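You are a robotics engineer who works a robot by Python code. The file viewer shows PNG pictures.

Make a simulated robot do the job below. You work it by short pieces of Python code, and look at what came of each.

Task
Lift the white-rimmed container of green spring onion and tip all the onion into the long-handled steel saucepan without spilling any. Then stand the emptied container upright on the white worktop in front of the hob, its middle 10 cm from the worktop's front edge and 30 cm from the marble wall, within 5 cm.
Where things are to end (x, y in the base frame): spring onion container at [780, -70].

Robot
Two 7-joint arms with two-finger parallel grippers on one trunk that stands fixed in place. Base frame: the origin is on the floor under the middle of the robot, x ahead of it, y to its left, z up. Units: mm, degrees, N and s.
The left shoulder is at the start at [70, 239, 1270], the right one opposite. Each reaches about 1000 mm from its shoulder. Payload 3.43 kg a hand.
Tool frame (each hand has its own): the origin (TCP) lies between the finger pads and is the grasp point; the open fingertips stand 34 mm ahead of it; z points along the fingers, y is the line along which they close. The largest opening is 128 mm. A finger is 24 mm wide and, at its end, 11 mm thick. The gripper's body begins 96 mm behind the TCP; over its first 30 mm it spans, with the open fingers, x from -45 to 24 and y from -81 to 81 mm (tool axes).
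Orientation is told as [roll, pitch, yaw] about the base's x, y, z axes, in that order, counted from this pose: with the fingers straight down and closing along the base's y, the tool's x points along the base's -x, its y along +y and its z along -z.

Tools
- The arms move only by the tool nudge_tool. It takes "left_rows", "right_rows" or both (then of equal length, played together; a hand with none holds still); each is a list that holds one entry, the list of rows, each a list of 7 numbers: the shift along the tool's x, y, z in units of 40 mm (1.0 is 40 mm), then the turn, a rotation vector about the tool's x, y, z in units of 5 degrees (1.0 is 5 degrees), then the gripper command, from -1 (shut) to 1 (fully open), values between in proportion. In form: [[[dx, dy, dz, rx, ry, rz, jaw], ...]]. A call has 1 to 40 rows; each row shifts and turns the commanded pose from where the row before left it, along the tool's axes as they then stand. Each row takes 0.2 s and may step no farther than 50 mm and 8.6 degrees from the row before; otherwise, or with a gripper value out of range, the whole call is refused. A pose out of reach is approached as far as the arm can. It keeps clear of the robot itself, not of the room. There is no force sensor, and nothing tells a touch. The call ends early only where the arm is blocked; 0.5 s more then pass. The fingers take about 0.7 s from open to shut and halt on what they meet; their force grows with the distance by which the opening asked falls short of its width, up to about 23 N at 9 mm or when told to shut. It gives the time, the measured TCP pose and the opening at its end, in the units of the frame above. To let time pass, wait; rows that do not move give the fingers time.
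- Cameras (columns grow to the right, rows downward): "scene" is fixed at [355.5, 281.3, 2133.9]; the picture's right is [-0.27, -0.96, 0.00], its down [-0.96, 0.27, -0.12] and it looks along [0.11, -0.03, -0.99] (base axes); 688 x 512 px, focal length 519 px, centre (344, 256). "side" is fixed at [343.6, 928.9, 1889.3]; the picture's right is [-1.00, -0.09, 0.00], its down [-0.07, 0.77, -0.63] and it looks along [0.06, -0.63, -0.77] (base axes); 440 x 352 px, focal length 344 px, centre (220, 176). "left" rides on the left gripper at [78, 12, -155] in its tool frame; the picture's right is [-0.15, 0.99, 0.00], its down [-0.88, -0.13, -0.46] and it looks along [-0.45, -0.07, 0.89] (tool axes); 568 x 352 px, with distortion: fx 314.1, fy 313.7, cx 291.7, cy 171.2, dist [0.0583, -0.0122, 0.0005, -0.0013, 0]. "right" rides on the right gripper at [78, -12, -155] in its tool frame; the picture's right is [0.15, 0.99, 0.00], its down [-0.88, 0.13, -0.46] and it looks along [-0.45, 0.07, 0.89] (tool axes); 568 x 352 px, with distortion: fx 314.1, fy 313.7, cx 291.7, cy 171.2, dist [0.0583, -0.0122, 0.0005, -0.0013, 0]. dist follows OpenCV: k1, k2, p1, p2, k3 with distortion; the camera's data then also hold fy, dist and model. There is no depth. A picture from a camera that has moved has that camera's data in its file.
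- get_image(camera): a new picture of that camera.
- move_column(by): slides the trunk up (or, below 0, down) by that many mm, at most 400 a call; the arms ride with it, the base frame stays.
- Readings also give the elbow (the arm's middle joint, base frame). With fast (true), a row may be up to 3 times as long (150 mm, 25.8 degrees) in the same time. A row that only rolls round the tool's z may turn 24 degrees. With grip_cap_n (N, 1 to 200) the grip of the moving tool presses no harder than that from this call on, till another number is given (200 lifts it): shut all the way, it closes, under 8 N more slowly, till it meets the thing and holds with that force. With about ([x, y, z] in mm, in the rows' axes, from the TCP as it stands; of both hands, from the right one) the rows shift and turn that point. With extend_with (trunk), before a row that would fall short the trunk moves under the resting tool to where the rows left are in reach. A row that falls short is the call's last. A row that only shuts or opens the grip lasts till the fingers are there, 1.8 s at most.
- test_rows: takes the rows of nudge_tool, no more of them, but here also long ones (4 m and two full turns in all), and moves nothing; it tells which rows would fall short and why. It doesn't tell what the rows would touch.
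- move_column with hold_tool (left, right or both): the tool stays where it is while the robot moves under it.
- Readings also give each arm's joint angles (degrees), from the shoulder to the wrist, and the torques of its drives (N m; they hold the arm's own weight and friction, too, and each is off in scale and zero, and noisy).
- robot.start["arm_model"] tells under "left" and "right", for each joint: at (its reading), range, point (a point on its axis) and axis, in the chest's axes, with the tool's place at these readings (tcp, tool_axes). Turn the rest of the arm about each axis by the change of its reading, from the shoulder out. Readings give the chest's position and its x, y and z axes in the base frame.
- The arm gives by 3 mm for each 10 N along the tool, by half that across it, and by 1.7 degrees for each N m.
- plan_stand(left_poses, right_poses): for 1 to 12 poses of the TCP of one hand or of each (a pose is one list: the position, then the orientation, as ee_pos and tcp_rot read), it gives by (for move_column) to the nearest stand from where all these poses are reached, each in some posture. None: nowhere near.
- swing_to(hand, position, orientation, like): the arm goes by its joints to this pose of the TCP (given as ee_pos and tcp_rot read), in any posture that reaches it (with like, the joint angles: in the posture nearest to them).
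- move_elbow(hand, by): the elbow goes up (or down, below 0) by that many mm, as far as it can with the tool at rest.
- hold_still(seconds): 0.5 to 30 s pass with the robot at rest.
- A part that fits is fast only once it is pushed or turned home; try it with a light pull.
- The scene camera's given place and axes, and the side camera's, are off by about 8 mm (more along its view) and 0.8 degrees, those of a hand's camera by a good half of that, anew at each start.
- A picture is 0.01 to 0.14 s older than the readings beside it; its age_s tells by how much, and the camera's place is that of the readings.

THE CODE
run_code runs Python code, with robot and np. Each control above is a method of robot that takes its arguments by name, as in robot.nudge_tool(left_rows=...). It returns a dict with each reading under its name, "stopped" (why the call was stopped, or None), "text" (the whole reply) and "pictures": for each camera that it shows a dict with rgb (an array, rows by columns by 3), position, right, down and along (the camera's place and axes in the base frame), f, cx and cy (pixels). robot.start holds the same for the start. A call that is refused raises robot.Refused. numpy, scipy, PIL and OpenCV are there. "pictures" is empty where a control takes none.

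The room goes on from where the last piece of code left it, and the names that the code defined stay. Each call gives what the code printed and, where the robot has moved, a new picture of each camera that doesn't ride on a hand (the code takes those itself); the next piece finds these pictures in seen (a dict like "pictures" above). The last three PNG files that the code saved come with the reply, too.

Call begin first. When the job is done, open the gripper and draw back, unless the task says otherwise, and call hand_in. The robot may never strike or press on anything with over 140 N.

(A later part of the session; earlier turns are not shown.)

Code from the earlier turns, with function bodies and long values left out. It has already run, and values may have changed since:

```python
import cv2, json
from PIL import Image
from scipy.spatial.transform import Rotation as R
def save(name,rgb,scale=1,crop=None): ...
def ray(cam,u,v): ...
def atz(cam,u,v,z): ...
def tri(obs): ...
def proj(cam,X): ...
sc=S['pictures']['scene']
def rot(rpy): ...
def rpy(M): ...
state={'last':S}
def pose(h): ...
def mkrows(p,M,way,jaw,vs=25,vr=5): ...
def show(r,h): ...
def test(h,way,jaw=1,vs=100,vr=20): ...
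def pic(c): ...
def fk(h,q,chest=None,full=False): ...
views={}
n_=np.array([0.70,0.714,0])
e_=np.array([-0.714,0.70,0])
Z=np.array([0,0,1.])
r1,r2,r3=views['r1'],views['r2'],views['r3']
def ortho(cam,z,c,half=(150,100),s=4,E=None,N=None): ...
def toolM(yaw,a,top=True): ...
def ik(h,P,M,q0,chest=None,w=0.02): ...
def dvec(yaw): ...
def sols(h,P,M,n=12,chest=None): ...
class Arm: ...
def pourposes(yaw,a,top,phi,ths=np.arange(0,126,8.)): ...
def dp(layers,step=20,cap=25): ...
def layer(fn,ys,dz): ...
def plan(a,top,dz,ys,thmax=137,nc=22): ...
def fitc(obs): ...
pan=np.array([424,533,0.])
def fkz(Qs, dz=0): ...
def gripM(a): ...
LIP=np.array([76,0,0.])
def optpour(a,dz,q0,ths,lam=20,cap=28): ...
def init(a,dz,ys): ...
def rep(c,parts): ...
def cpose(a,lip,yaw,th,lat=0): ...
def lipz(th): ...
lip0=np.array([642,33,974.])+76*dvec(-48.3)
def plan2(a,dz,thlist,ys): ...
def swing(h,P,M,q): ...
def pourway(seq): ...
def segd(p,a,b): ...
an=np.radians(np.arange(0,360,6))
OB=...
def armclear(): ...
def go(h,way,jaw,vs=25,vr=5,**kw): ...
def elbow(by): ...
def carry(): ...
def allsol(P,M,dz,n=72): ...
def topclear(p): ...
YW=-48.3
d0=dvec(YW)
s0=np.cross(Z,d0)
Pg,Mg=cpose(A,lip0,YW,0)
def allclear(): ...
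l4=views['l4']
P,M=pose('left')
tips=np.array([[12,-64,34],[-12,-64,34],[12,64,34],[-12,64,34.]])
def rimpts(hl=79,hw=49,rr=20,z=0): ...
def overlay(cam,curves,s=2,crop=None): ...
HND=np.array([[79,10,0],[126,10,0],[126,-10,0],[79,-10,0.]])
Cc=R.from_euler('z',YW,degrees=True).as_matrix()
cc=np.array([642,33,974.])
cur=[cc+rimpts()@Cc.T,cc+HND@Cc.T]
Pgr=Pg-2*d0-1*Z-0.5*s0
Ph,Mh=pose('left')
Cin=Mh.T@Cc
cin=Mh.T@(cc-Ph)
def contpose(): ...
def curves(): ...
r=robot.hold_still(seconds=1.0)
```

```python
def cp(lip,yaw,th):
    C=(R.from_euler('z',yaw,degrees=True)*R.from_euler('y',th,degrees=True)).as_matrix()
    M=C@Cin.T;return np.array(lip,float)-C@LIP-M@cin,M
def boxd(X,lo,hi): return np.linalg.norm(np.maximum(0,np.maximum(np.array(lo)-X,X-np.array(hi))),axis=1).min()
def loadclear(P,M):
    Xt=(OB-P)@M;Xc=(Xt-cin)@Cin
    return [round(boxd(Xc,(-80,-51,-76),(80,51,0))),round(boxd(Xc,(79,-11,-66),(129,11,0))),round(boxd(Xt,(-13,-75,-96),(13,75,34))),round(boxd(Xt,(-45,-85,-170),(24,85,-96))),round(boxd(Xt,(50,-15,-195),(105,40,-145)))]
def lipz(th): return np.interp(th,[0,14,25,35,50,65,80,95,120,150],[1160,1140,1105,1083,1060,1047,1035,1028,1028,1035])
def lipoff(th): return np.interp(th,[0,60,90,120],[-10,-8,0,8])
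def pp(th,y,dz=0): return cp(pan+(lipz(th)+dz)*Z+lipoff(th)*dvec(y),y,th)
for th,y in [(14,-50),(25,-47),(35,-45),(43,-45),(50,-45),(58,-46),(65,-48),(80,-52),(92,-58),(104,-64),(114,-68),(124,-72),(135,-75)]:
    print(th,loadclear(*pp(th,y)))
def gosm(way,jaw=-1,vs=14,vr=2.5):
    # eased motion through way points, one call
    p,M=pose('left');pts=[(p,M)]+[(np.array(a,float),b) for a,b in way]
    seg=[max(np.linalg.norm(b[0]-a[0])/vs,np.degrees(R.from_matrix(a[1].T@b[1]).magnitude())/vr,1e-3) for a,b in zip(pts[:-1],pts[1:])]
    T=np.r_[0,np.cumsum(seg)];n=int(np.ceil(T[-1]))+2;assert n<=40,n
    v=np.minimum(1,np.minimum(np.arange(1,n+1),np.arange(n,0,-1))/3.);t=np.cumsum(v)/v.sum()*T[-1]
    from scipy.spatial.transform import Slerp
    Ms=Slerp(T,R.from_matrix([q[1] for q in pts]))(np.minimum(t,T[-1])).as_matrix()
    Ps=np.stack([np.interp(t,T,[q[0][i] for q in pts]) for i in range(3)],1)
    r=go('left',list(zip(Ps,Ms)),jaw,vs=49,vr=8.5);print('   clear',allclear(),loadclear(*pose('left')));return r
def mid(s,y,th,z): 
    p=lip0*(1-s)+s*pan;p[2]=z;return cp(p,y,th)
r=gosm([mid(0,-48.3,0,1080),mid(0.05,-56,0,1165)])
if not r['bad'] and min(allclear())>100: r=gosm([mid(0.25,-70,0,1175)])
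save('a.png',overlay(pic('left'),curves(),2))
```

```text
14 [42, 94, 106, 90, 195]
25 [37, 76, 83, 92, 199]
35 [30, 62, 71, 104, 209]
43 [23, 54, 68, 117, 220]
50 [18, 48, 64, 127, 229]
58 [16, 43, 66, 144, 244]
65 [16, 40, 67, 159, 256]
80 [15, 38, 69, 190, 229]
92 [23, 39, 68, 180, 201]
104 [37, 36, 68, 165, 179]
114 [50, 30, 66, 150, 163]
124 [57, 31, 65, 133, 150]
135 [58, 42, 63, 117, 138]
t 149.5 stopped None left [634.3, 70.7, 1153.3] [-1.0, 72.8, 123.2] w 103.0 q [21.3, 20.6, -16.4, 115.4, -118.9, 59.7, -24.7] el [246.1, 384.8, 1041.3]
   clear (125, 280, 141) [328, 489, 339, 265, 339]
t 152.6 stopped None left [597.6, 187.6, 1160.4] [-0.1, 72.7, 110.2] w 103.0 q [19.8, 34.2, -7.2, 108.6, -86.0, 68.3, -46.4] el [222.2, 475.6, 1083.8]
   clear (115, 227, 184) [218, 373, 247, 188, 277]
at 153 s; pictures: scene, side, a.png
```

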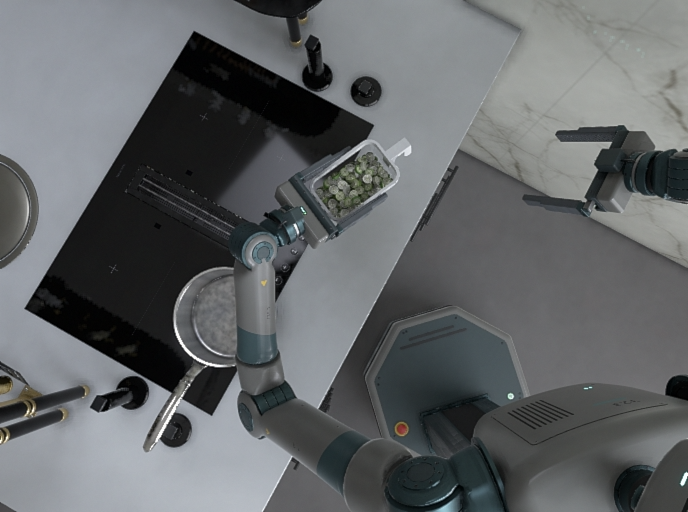

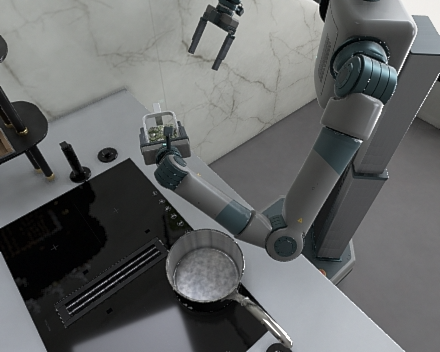

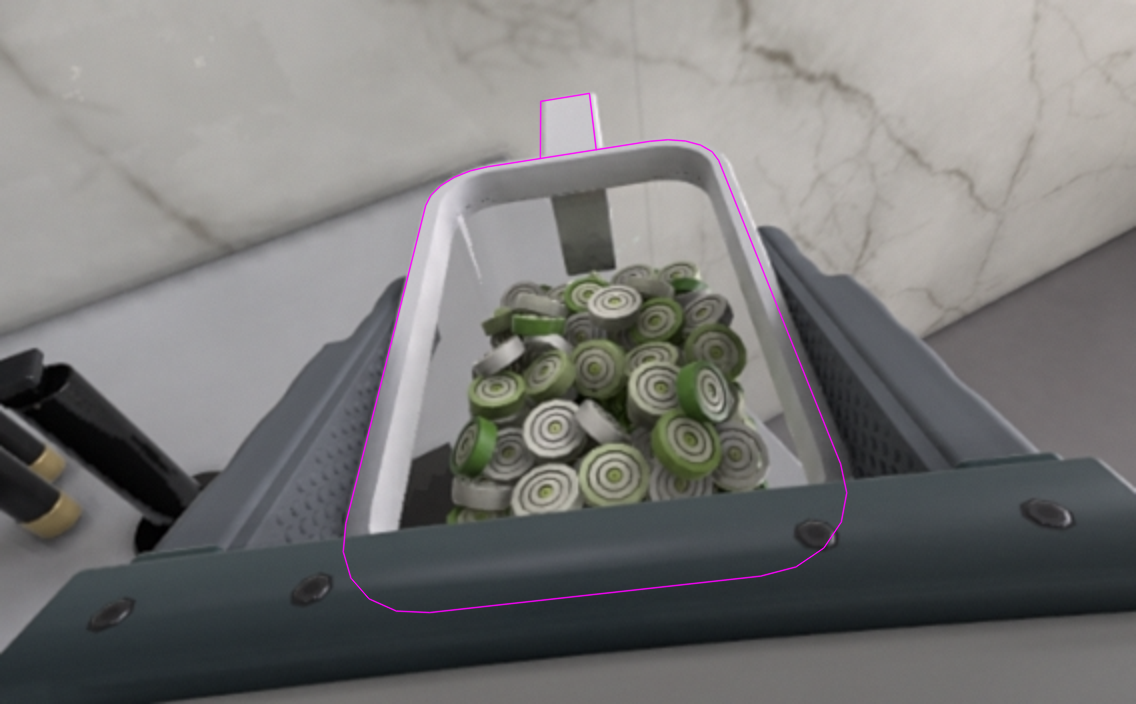

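```python
r=elbow(40);print(allclear())
r=gosm([mid(0.5,-73,4,1175)])
if not r['bad'] and min(allclear())>100: r=gosm([mid(0.75,-66,9,1170),pp(14,-52,15)])
PANRIM=np.c_[424+106*np.cos(an),533+106*np.sin(an),np.full(len(an),1011)]
save('a.png',overlay(pic('left'),curves()+[PANRIM],2))
```

```text
t 153.6 stopped None left [597.7, 187.3, 1160.6] [-0.1, 72.7, 110.2] w 103.0 q [22.5, 43.5, -18.3, 108.6, -79.2, 56.5, -48.1] el [218.1, 526.3, 1128.4]
(144, 227, 228)
t 156.8 stopped None left [535.6, 332.0, 1168.9] [-1.0, 68.9, 105.9] w 103.0 q [10.0, 56.9, -3.3, 105.0, -61.2, 67.6, -63.1] el [145.8, 596.9, 1182.4]
   clear (165, 197, 282) [107, 222, 177, 151, 257]
t 162.7 stopped None left [369.5, 603.4, 1163.6] [-0.7, 58.5, 127.1] w 103.0 q [-35.7, 54.6, 55.1, 96.4, -61.5, 85.8, -70.1] el [-47.0, 605.4, 1215.6]
   clear (183, 155, 316) [59, 105, 122, 106, 211]
at 163 s; pictures: scene, side, a.png
```

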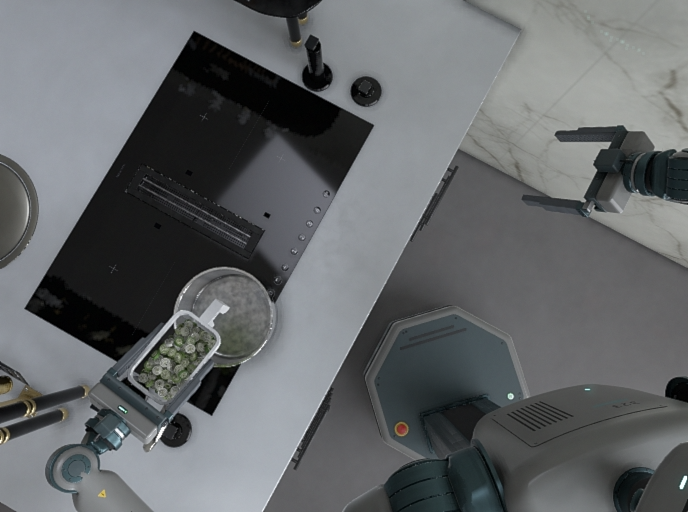

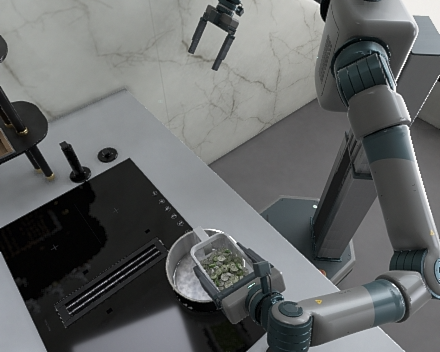

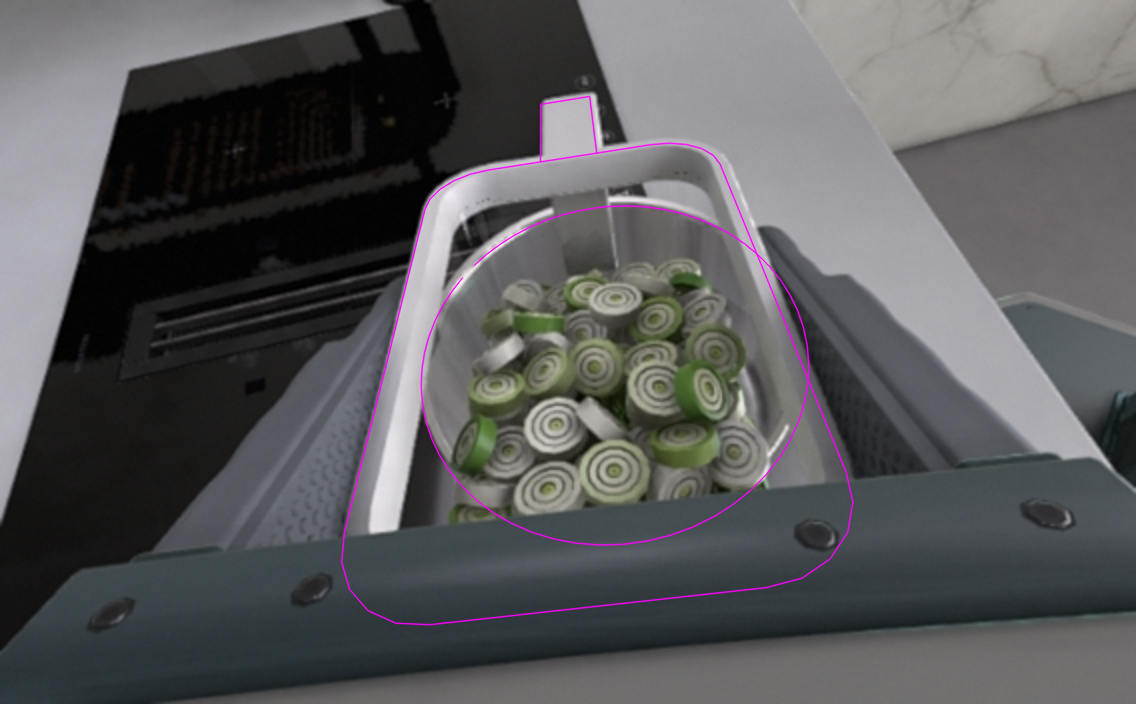

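```python
def lipoff(th): return np.interp(th,[0,60,90,120],[-5,-2,3,8])
r=gosm([pp(25,-47),pp(33,-45),pp(40,-45)],vs=8,vr=1.5)
r=robot.hold_still(seconds=0.8);state['last']=r
save('a.png',overlay(pic('left'),curves()+[PANRIM],2))
save('b.png',overlay(pic('right'),curves()+[PANRIM],3,(380,100,568,300)))
```

```text
t 167.4 stopped None left [373.8, 581.5, 1113.9] [0.3, 32.3, 135.2] w 103.0 q [-45.7, 60.8, 52.8, 111.9, -83.9, 77.9, -47.3] el [-50.8, 625.2, 1265.7]
   clear (222, 150, 366) [28, 63, 68, 113, 217]
at 168 s; pictures: scene, side, a.png, b.png
```

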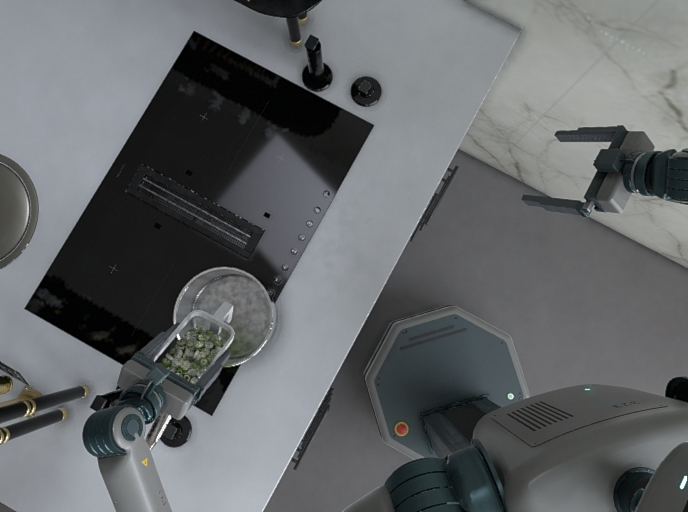

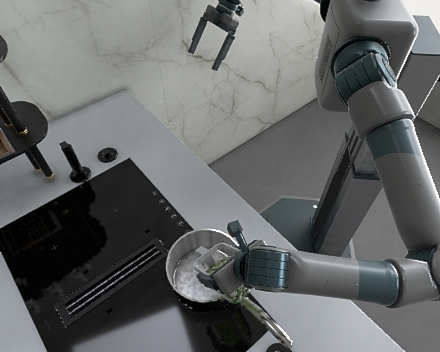

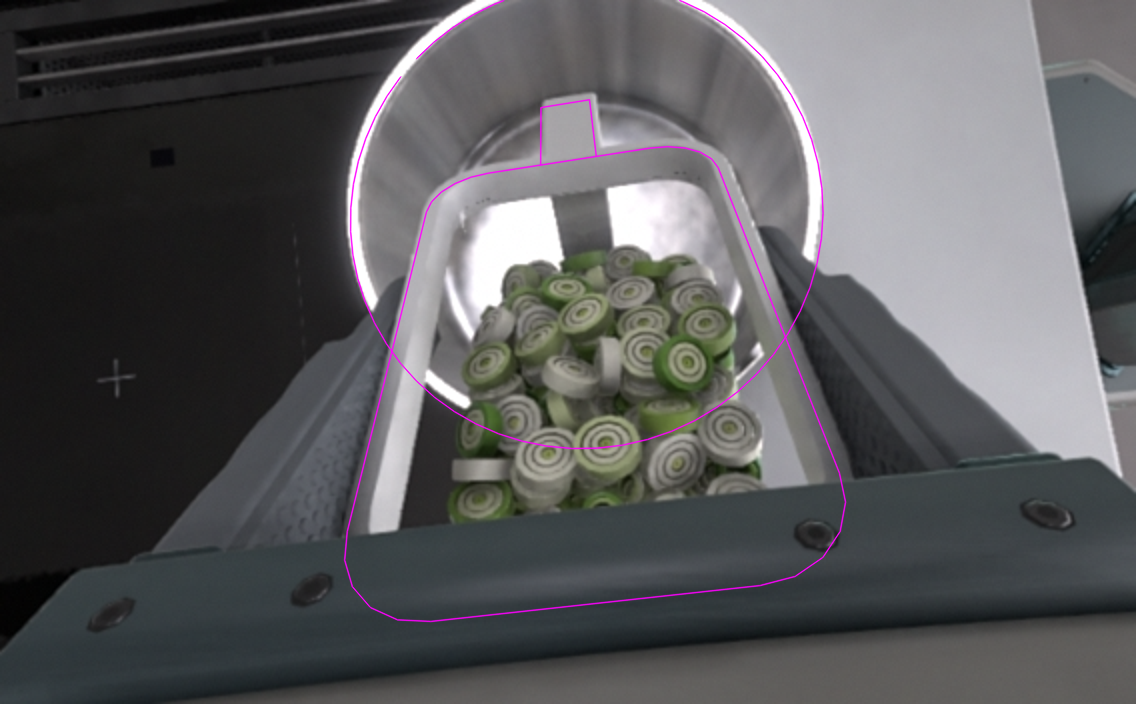

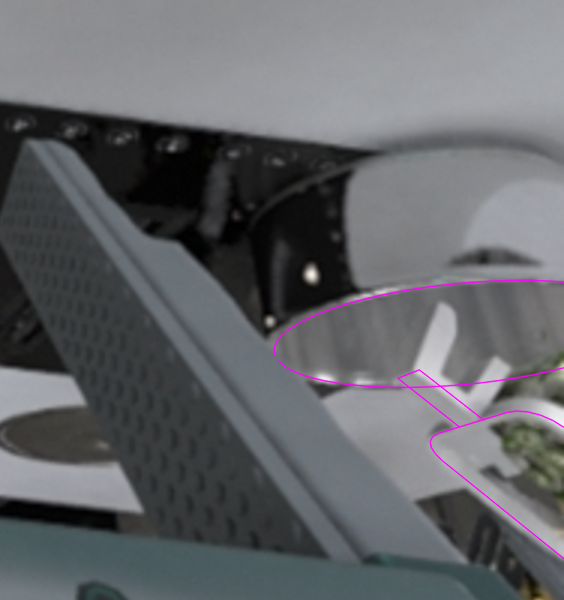

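```python
def step(seq,vr=0.9,hold=0.8):
    r=gosm([pp(*s) for s in seq],vs=5,vr=vr)
    bad=r['bad']
    r=robot.hold_still(seconds=hold);state['last']=r
    return bad
ims=[]
step([(47,-45),(54,-46)]);ims.append(overlay(pic('left'),[PANRIM],2,(140,0,460,280)))
step([(60,-47),(66,-48)]);ims.append(overlay(pic('left'),[PANRIM],2,(140,0,460,280)))
save('a.png',np.hstack(ims))
save('b.png',overlay(pic('right'),[],3,(380,100,568,300)))
```

```text
t 172.1 stopped None left [383.9, 574.9, 1113.3] [-0.3, 19.0, 133.6] w 103.0 q [-45.0, 68.7, 48.8, 115.3, -91.6, 82.6, -37.4] el [-9.0, 645.6, 1299.4]
   clear (249, 174, 399) [23, 53, 66, 138, 240]
t 176.2 stopped None left [393.1, 566.4, 1113.7] [0.2, 6.5, 132.2] w 103.0 q [-46.1, 79.0, 43.5, 116.8, -95.0, 84.9, -28.9] el [43.6, 663.4, 1349.2]
   clear (277, 195, 448) [19, 44, 69, 164, 261]
at 177 s; pictures: scene, side, a.png, b.png
```

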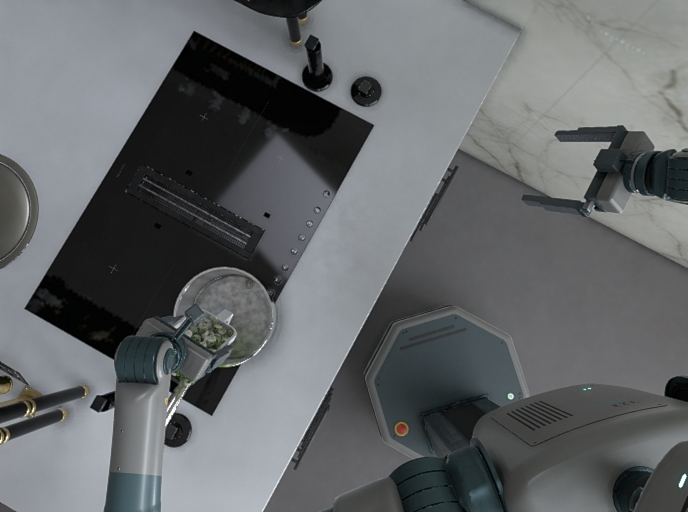

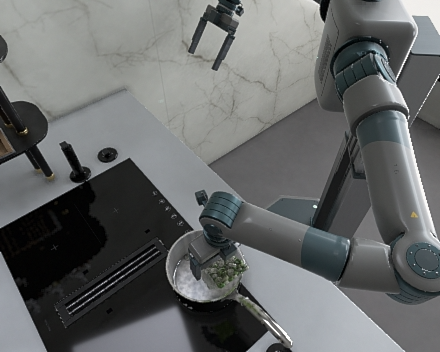

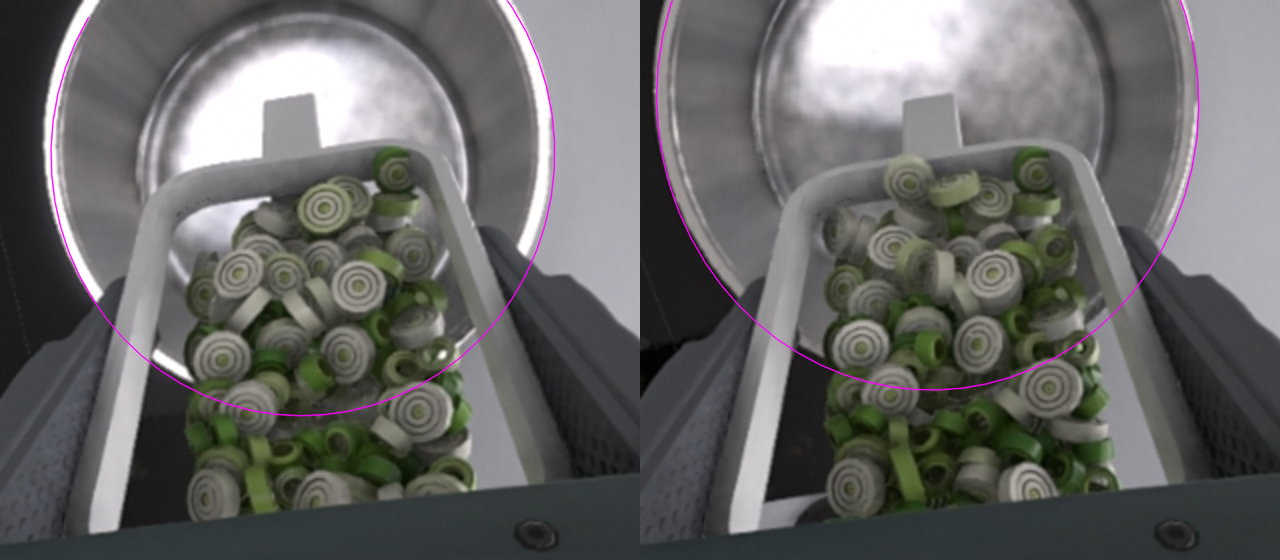

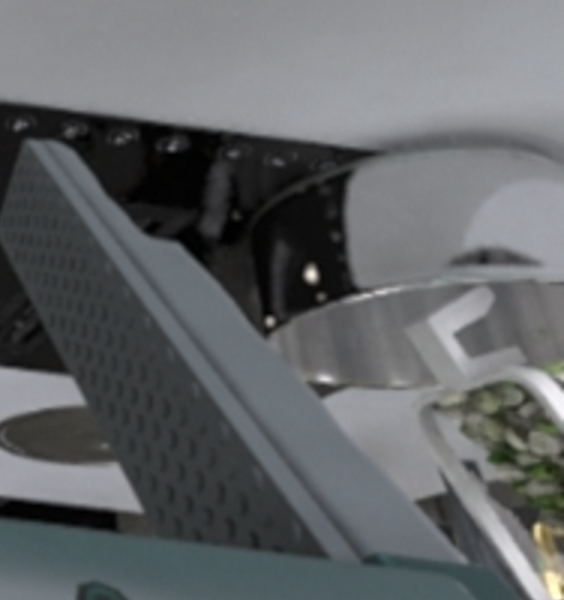

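```python
def lipz(th): return np.interp(th,[66,70,76,85,95,120,150],[1046,1030,1020,1017,1017,1022,1032])
def lipoff(th): return np.interp(th,[66,70,76,90,120],[0,9,9,6,8])
for s in [(68,-48),(70,-49),(73,-50),(76,-51),(85,-54),(95,-58),(110,-66),(125,-72),(135,-75)]:print(s,loadclear(*pp(*s)))
ims=[]
step([(68,-48),(70,-49),(74,-50)],vr=0.6);ims.append(overlay(pic('left'),[],2,(140,0,460,280)))
step([(78,-52),(82,-53)],vr=0.6);ims.append(overlay(pic('left'),[],2,(140,0,460,280)))
save('a.png',np.hstack(ims))
save('b.png',overlay(pic('right'),[],3,(380,100,568,300)))
```

```text
(68, -48) [21, 49, 62, 165, 250]
(70, -49) [22, 53, 57, 166, 239]
(73, -50) [22, 52, 55, 169, 230]
(76, -51) [22, 52, 53, 173, 220]
(85, -54) [20, 47, 56, 172, 202]
(95, -58) [22, 44, 58, 165, 185]
(110, -66) [39, 37, 60, 149, 164]
(125, -72) [55, 30, 60, 127, 146]
(135, -75) [56, 38, 59, 113, 136]
t 180.5 stopped None left [409.7, 551.4, 1093.3] [-0.1, -1.7, 129.5] w 103.0 q [-48.9, 90.1, 35.9, 116.9, -96.7, 79.7, -22.9] el [99.7, 669.2, 1400.8]
   clear (301, 197, 429) [22, 53, 53, 171, 224]
t 185.0 stopped None left [411.9, 546.4, 1093.5] [-0.2, -9.5, 127.1] w 103.0 q [-50.2, 98.2, 32.1, 117.3, -97.4, 80.1, -18.8] el [147.2, 657.0, 1438.5]
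   clear (321, 205, 426) [19, 46, 55, 174, 208]
at 186 s; pictures: scene, side, a.png, b.png
```

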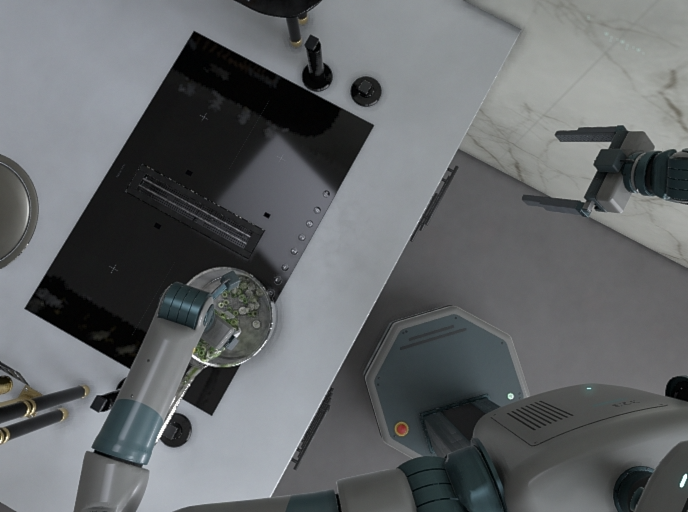

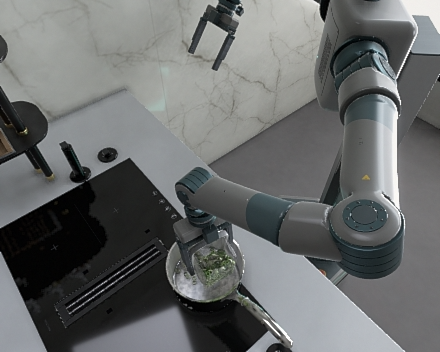

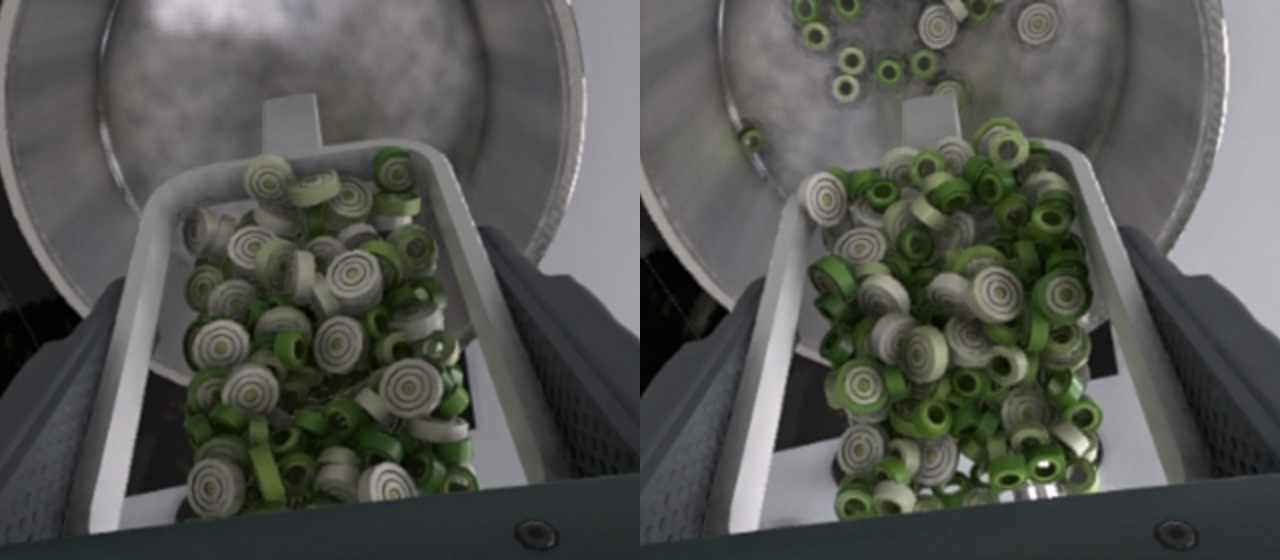

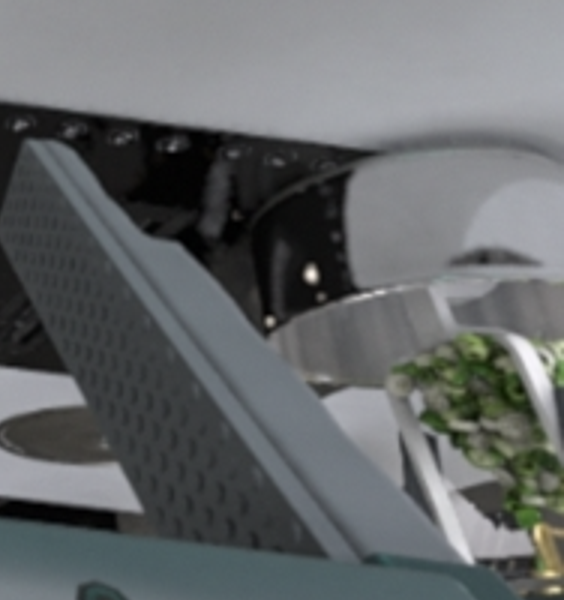

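```python
def lipoff(th): return np.interp(th,[76,90,100,120],[9,6,3,4])
ims=[]
step([(86,-54),(91,-56)],vr=0.5);ims.append(overlay(pic('left'),[],2,(140,0,460,280)))
step([(96,-58),(101,-61)],vr=0.6);ims.append(overlay(pic('left'),[],2,(140,0,460,280)))
save('a.png',np.hstack(ims))
save('b.png',overlay(pic('right'),[],3,(380,100,568,300)))
```

```text
t 190.4 stopped None left [420.8, 536.2, 1096.0] [0.1, -18.3, 123.5] w 103.0 q [-53.0, 109.3, 27.6, 116.8, -96.8, 78.4, -14.5] el [215.7, 639.5, 1487.5]
   clear (311, 197, 420) [20, 46, 57, 169, 193]
t 196.3 stopped None left [427.2, 530.2, 1096.7] [-0.1, -28.3, 119.0] w 102.9 q [-56.4, 120.5, 24.1, 116.8, -97.0, 78.5, -10.3] el [276.0, 602.4, 1523.4]
   clear (294, 182, 404) [23, 38, 58, 159, 174]
at 197 s; pictures: scene, side, a.png, b.png
```

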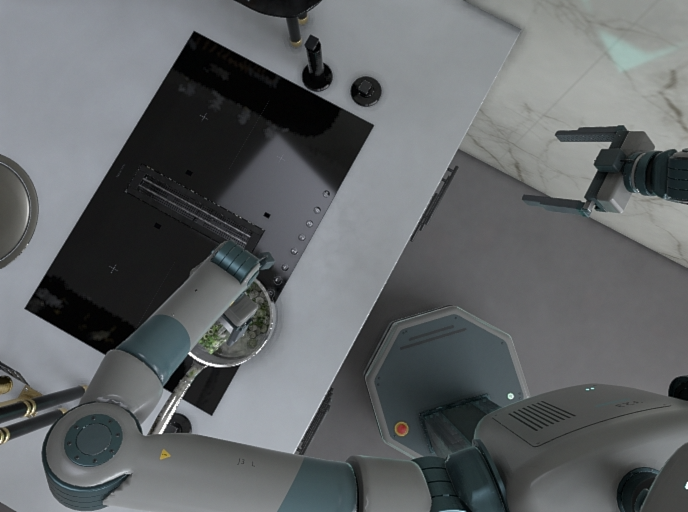

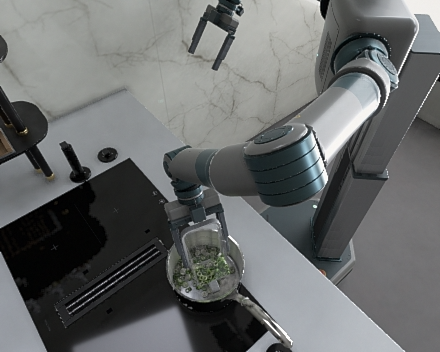

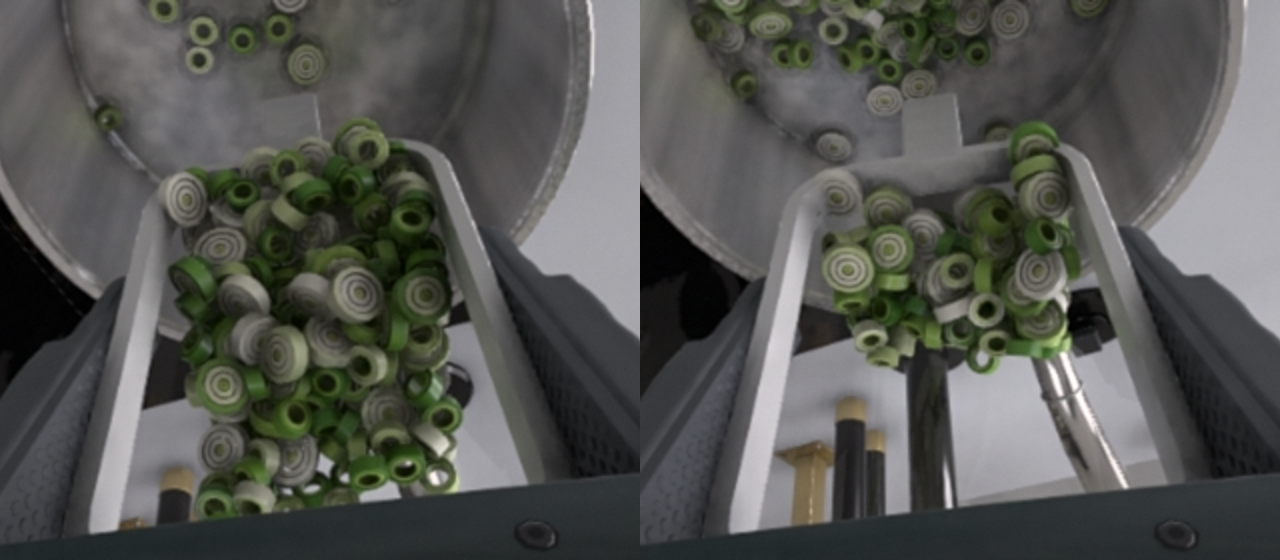

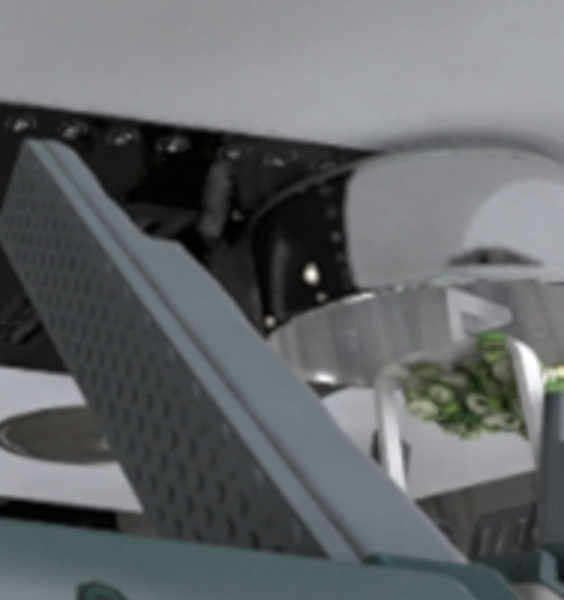

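```python
def lipoff(th): return np.interp(th,[100,112,125,140],[3,-2,-5,-5])
r=elbow(-45)
ims=[]
step([(107,-64),(113,-67)],vr=0.7);ims.append(overlay(pic('left'),[],2,(140,0,460,280)))
step([(119,-70),(124,-72)],vr=0.7);ims.append(overlay(pic('left'),[],2,(140,0,460,280)))
save('a.png',np.hstack(ims))
save('b.png',overlay(pic('right'),[],3,(380,100,568,300)))
```

```text
t 198.3 stopped None left [427.9, 530.4, 1096.9] [-0.1, -28.4, 119.0] w 102.9 q [-63.2, 114.6, 36.6, 116.9, -99.9, 87.2, -11.7] el [260.2, 621.6, 1477.5]
t 203.0 stopped None left [429.9, 517.5, 1097.6] [0.1, -40.6, 113.0] w 102.9 q [-61.4, 132.0, 22.2, 117.8, -97.9, 81.8, -4.9] el [345.4, 552.5, 1532.1]
   clear (273, 164, 377) [39, 25, 61, 144, 154]
t 208.1 stopped None left [431.8, 506.0, 1093.7] [0.5, -51.1, 107.2] w 102.9 q [-66.2, 141.4, 20.6, 117.9, -98.5, 85.4, -0.5] el [394.2, 497.2, 1526.2]
   clear (254, 145, 342) [50, 17, 59, 125, 137]
at 209 s; pictures: scene, side, a.png, b.png
```

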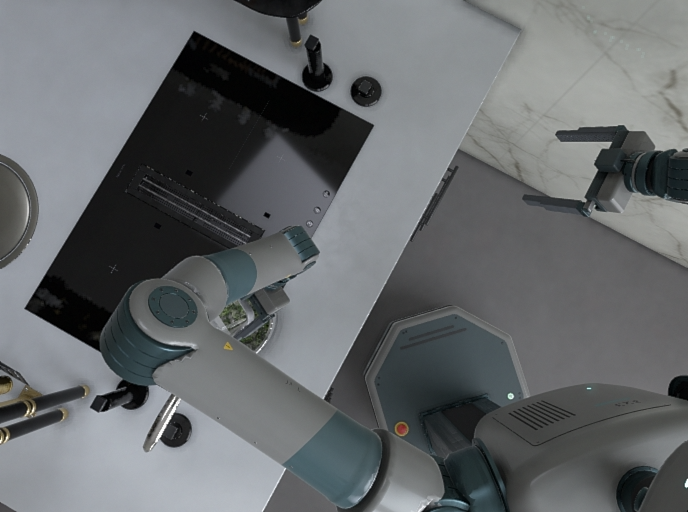

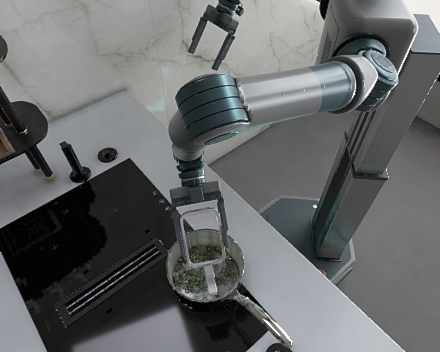

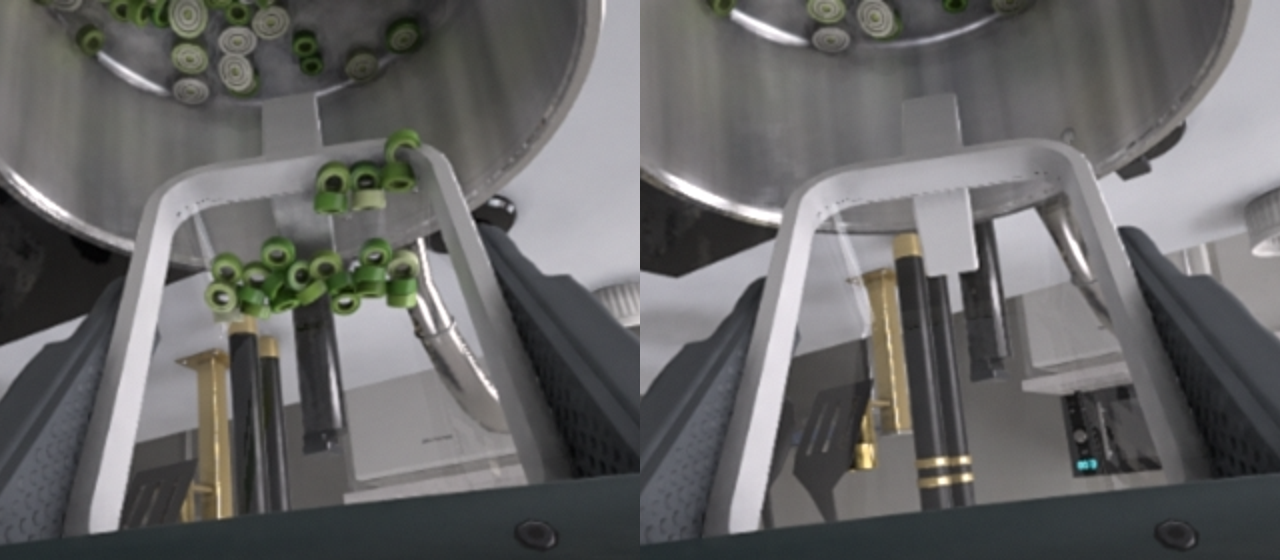

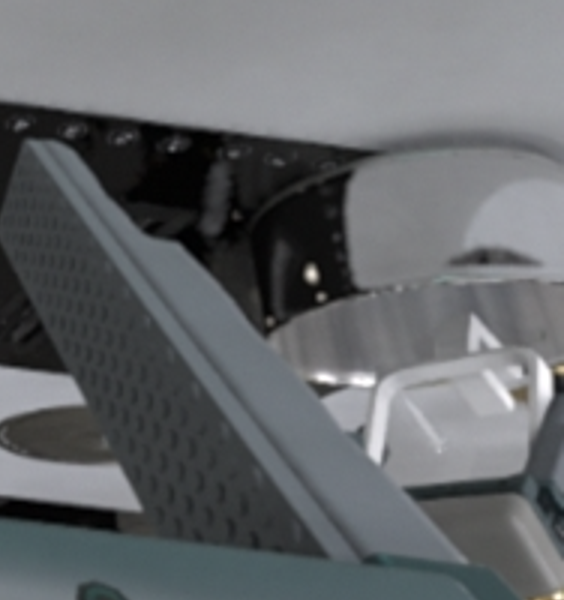

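```python
save('c.png',seen['side']['rgb'],8,(155,180,265,315))
def lipoff(th): return 6
def lipz(th): return np.interp(th,[0,14,25,35,50,65,80,125],[1175,1160,1135,1115,1095,1080,1065,1050])
r=gosm([pp(121,-71),pp(110,-66),pp(95,-58),pp(80,-52)],vs=10,vr=2.5)
if not r['bad']: r=gosm([pp(65,-48),pp(45,-45),pp(28,-47),pp(14,-52,10)],vs=12,vr=2.5)
save('a.png',pic('left')['rgb'],2)
save('b.png',pic('scene')['rgb'],6,(110,250,300,430))
```

```text
t 214.2 stopped None left [411.5, 550.0, 1140.5] [-0.4, -7.6, 128.1] w 102.9 q [-27.1, 97.7, 14.8, 117.9, -92.8, 82.6, -20.6] el [128.4, 662.1, 1459.9]
   clear (355, 243, 474) [43, 51, 99, 220, 259]
t 220.7 stopped None left [377.1, 590.3, 1175.4] [-0.4, 58.7, 127.6] w 102.9 q [-20.6, 48.3, 55.5, 98.9, -71.1, 96.9, -61.9] el [-8.4, 579.5, 1163.6]
   clear (173, 169, 264) [74, 103, 136, 122, 226]
at 221 s; pictures: scene, side, c.png, a.png, b.png
```

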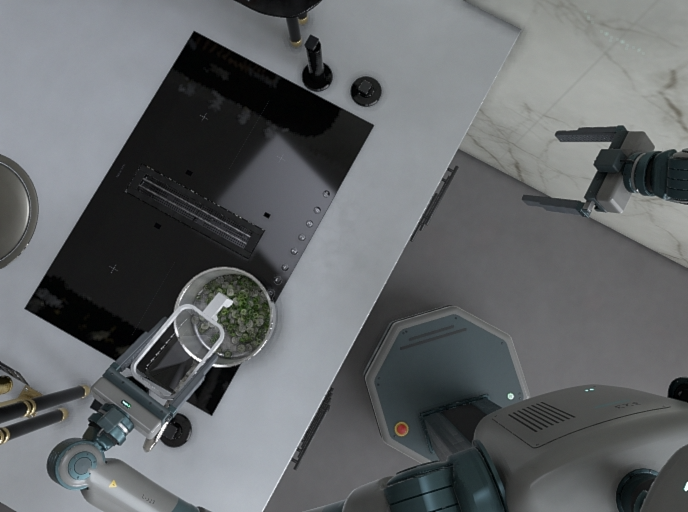

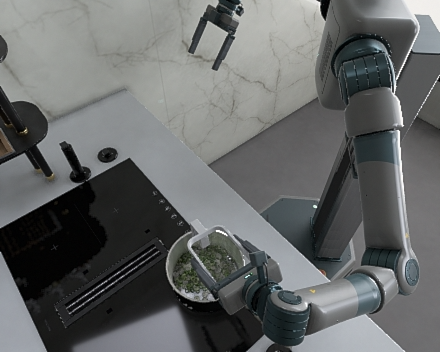

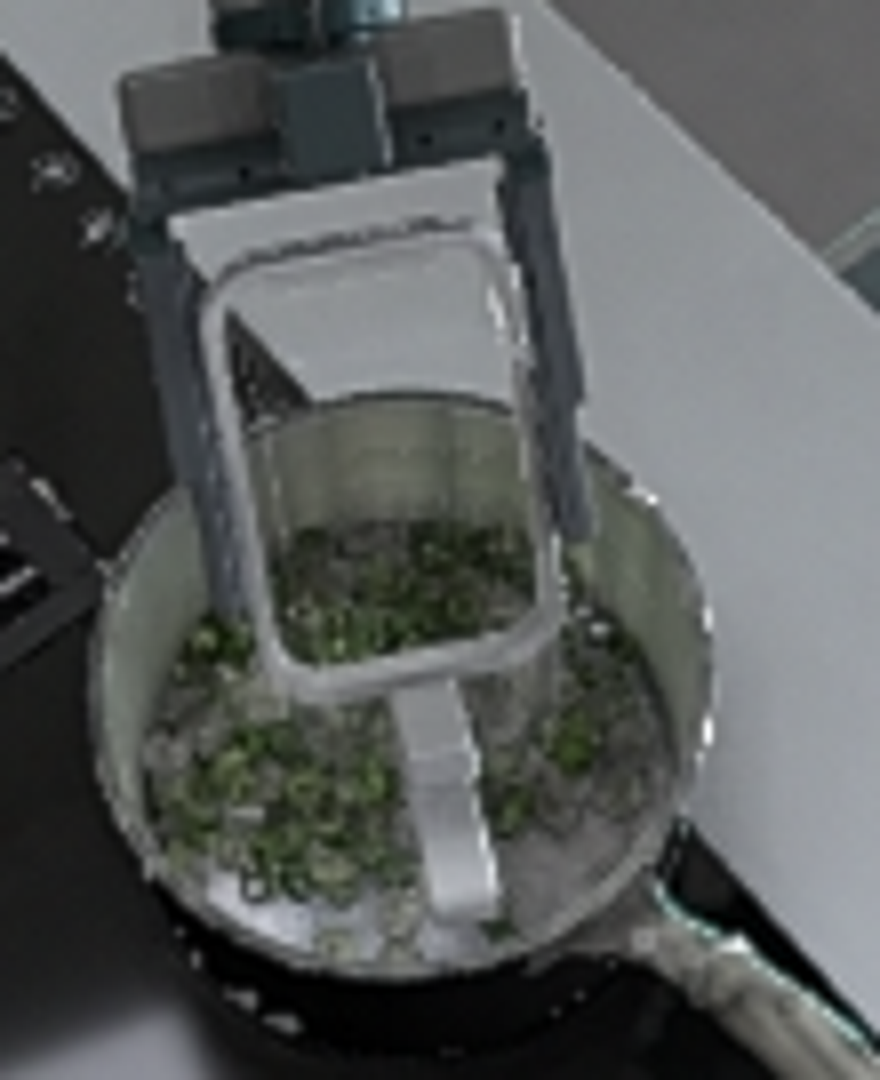

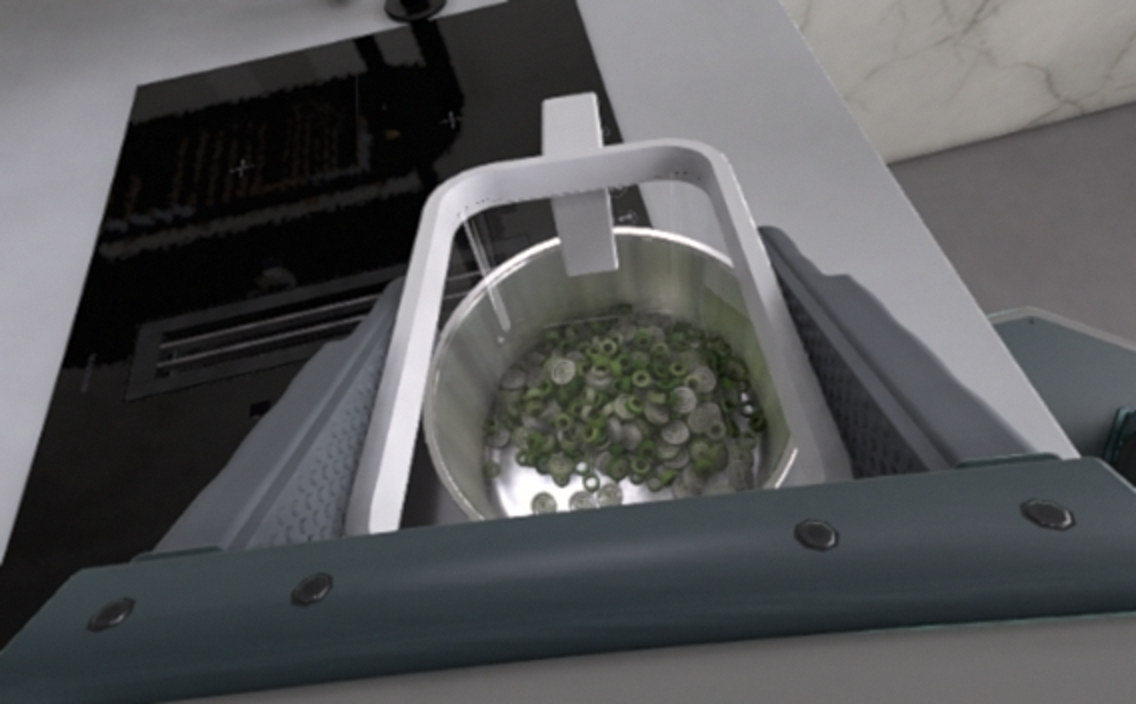

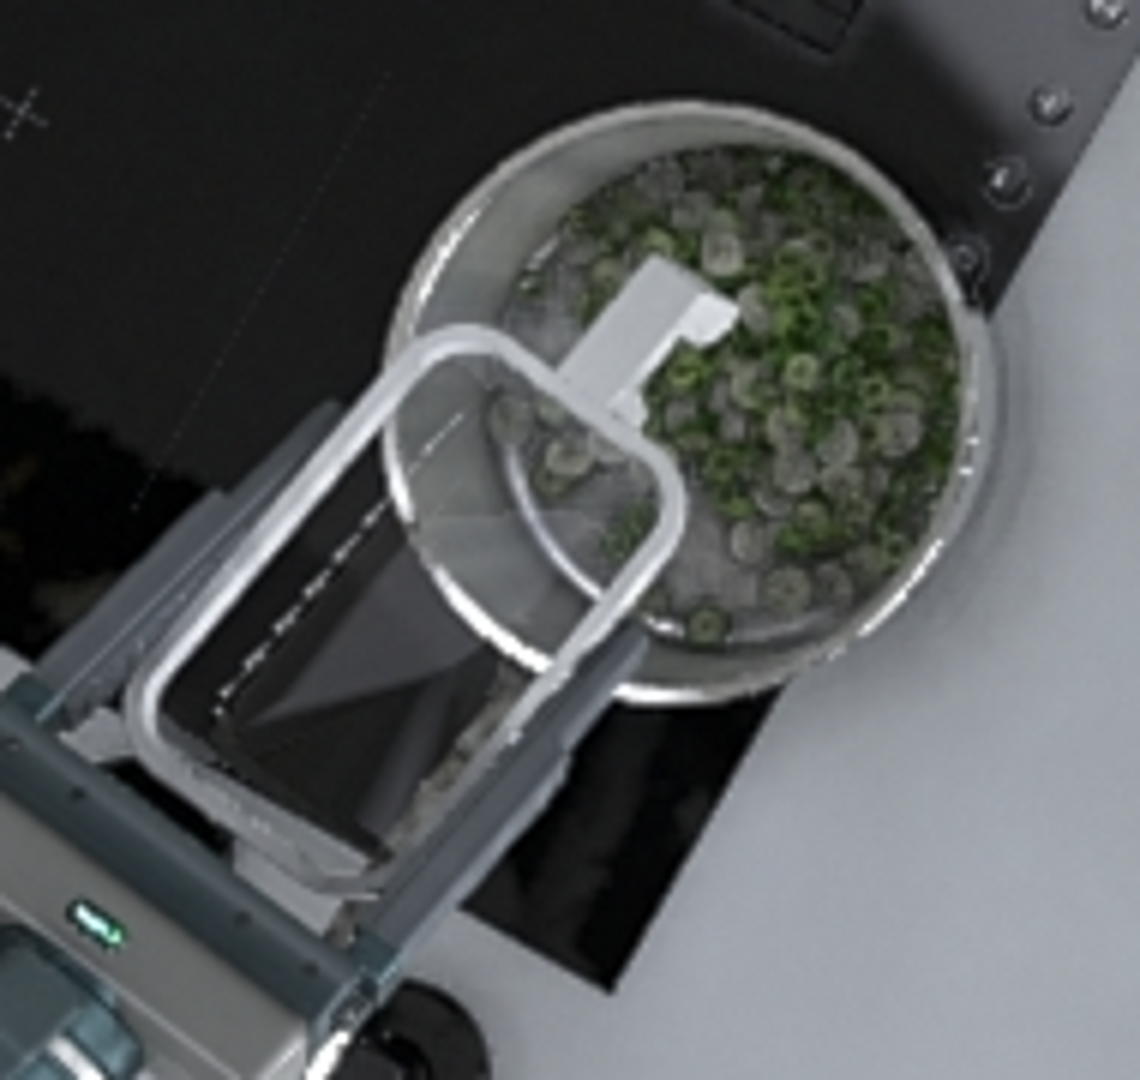

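```python
k=atz(l4,314,26,899);print('corner',k,'target by words',k+300*e_+100*n_, atz(sc,521,30,899)+300*e_+100*n_)
TG=np.array([779,-68,974.]);lipT=TG+76*d0
P,M=cp(lipT,YW,0);Q,m,E=allsol(P,M,140,48);W=P-236*M[:,2]
for q,mm,e in zip(Q,m,E):
    if q[1]<90 and e[2]<1250 and q[1]>-10 and q[6]<60 and q[4]<30:print(q,int(mm),e,'pan',round(min(segd(o,e,W) for o in OB)),'top',round(min(topclear(p) for p in np.linspace(e,W,10))))
r=elbow(50)
r=gosm([mid(0.75,-66,9,1185),mid(0.5,-73,4,1190)],vs=18)
if not r['bad'] and min(allclear())>110: r=gosm([mid(0.25,-70,0,1185)],vs=18)
```

```text
corner [ 925.  -364.5  899. ] target by words [780.8 -83.1 899. ] [780.2 -63.1 899. ]
[  28.2   -8.1   -9.4   63.  -122.8   40.7  -65.1] 14 [ 297.9  173.5 1051.5] pan 275 top 132
[  29.    -4.8  -16.    63.  -119.5   37.   -61.5] 18 [ 303.3  194.9 1051.7] pan 255 top 132
[  30.1   -1.5  -22.6   63.  -116.2   33.2  -58. ] 21 [ 310.2  215.7 1054.3] pan 235 top 132
[  31.6    1.6  -29.2   63.  -113.1   29.2  -54.5] 24 [ 318.5  235.5 1059.3] pan 215 top 132
[  33.5    4.5  -36.    63.  -110.2   25.1  -50.9] 27 [ 327.9  254.1 1066.5] pan 197 top 132
[  35.7    7.2  -42.8   63.  -107.3   21.   -47.4] 30 [ 338.5  271.1 1075.9] pan 182 top 132
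[  38.3    9.6  -49.9   63.  -104.7   16.8  -43.7] 32 [ 349.9  286.2 1087.3] pan 170 top 132
[  41.1   11.7  -57.    63.  -102.5   12.6  -39.7] 34 [ 362.   299.1 1100.5] pan 163 top 132
[  44.2   13.4  -64.4   63.  -101.2    8.3  -34.7] 36 [ 374.6  309.6 1115.3] pan 161 top 132
[  47.5   14.6  -71.8   63.  -103.8    4.1  -26. ] 37 [ 387.4  317.6 1131.3] pan 165 top 132
[  51.    15.5  -79.4   63.   -20.1   -0.7 -103.6] 38 [ 400.3  322.9 1148.5] pan 173 top 132
[ 54.5  15.9 -87.   63.  -77.1  -4.6 -40.4] 38 [ 413.   325.4 1166.3] pan 186 top 132
[ 58.1  15.9 -94.6  63.  -78.7  -8.9 -32.7] 38 [ 425.3  325.1 1184.6] pan 201 top 132
[  61.7   15.4 -102.3   63.   -77.2  -13.2  -28. ] 38 [ 437.   322.  1203.1] pan 217 top 132
[  65.1   14.4 -109.8   63.   -74.9  -17.4  -24. ] 37 [ 447.9  316.1 1221.4] pan 235 top 132
[  68.4   13.  -117.2   63.   -72.3  -21.6  -20.3] 29 [ 457.8  307.5 1239.1] pan 252 top 132
t 221.8 stopped None left [378.4, 591.3, 1175.7] [-0.4, 58.5, 127.6] w 102.9 q [-33.6, 54.2, 54.6, 98.8, -62.9, 85.5, -66.7] el [-41.5, 602.5, 1214.3]
t 226.1 stopped None left [535.2, 329.4, 1184.0] [0.3, 69.0, 107.4] w 102.9 q [10.2, 56.4, -1.9, 105.9, -62.0, 68.4, -60.8] el [149.2, 596.3, 1187.1]
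   clear (170, 212, 287) [122, 232, 192, 166, 272]
t 228.9 stopped None left [599.7, 187.5, 1170.9] [-1.2, 72.2, 108.9] w 102.9 q [24.0, 43.6, -18.3, 109.0, -79.5, 57.4, -46.8] el [228.1, 526.4, 1134.4]
   clear (148, 239, 234) [223, 376, 255, 198, 288]
at 229 s; pictures: scene, side
```

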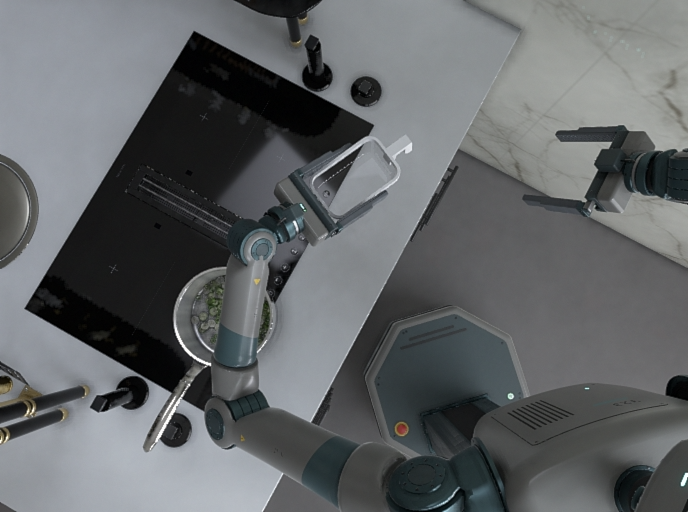

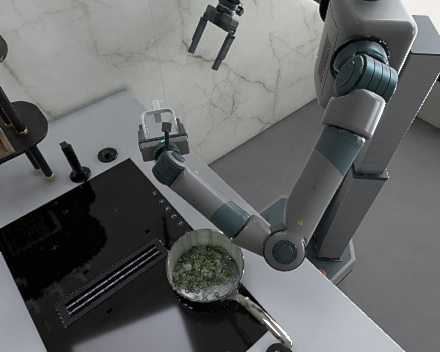

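```python
TG=np.array([780,-70,974.]);lipT=TG+76*d0
for w in ([mid(0.1,-60,0,1200)],[mid(-0.05,-52,0,1200)],[cp(lipT+200*Z,YW,0)],[cp(lipT+110*Z,YW,0)],[cp(lipT+40*Z,YW,0)]):
    r=gosm(w,vs=18)
    if r['bad'] or min(allclear())<105:break
save('a.png',overlay(pic('left'),curves(),2))
save('b.png',overlay(pic('right'),curves(),2))
```

```text
t 231.8 stopped None left [626.9, 100.2, 1186.7] [-0.7, 72.5, 119.1] w 102.9 q [28.6, 35.8, -26.2, 115.8, -105.9, 50.2, -21.6] el [265.7, 478.1, 1112.6]
   clear (119, 288, 213) [313, 469, 336, 268, 346]
t 233.8 stopped None left [655.9, 9.3, 1188.3] [-0.7, 72.8, 127.6] w 102.9 q [31.0, 21.4, -30.6, 115.5, -132.5, 54.0, -5.2] el [303.7, 379.8, 1080.5]
   clear (113, 354, 180) [397, 558, 407, 333, 411]
t 237.2 stopped None left [778.7, -69.9, 1161.5] [-0.3, 72.5, 130.9] w 102.9 q [41.3, 8.6, -34.9, 88.2, -135.0, 45.2, -12.5] el [371.5, 284.4, 1107.7]
   clear (177, 435, 208) [516, 679, 516, 437, 495]
t 239.1 stopped None left [777.8, -68.3, 1070.9] [-1.1, 72.8, 130.6] w 102.9 q [36.7, 8.8, -37.7, 80.2, -130.4, 34.0, -21.7] el [345.6, 286.6, 1083.8]
   clear (169, 395, 184) [507, 670, 492, 411, 452]
t 240.8 stopped None left [778.8, -68.0, 1002.5] [-0.2, 72.4, 131.7] w 102.9 q [35.5, 8.5, -41.2, 71.6, -122.2, 25.6, -31.1] el [337.7, 281.5, 1077.2]
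   clear (173, 379, 174) [507, 670, 486, 405, 433]
at 241 s; pictures: scene, side, a.png, b.png
```

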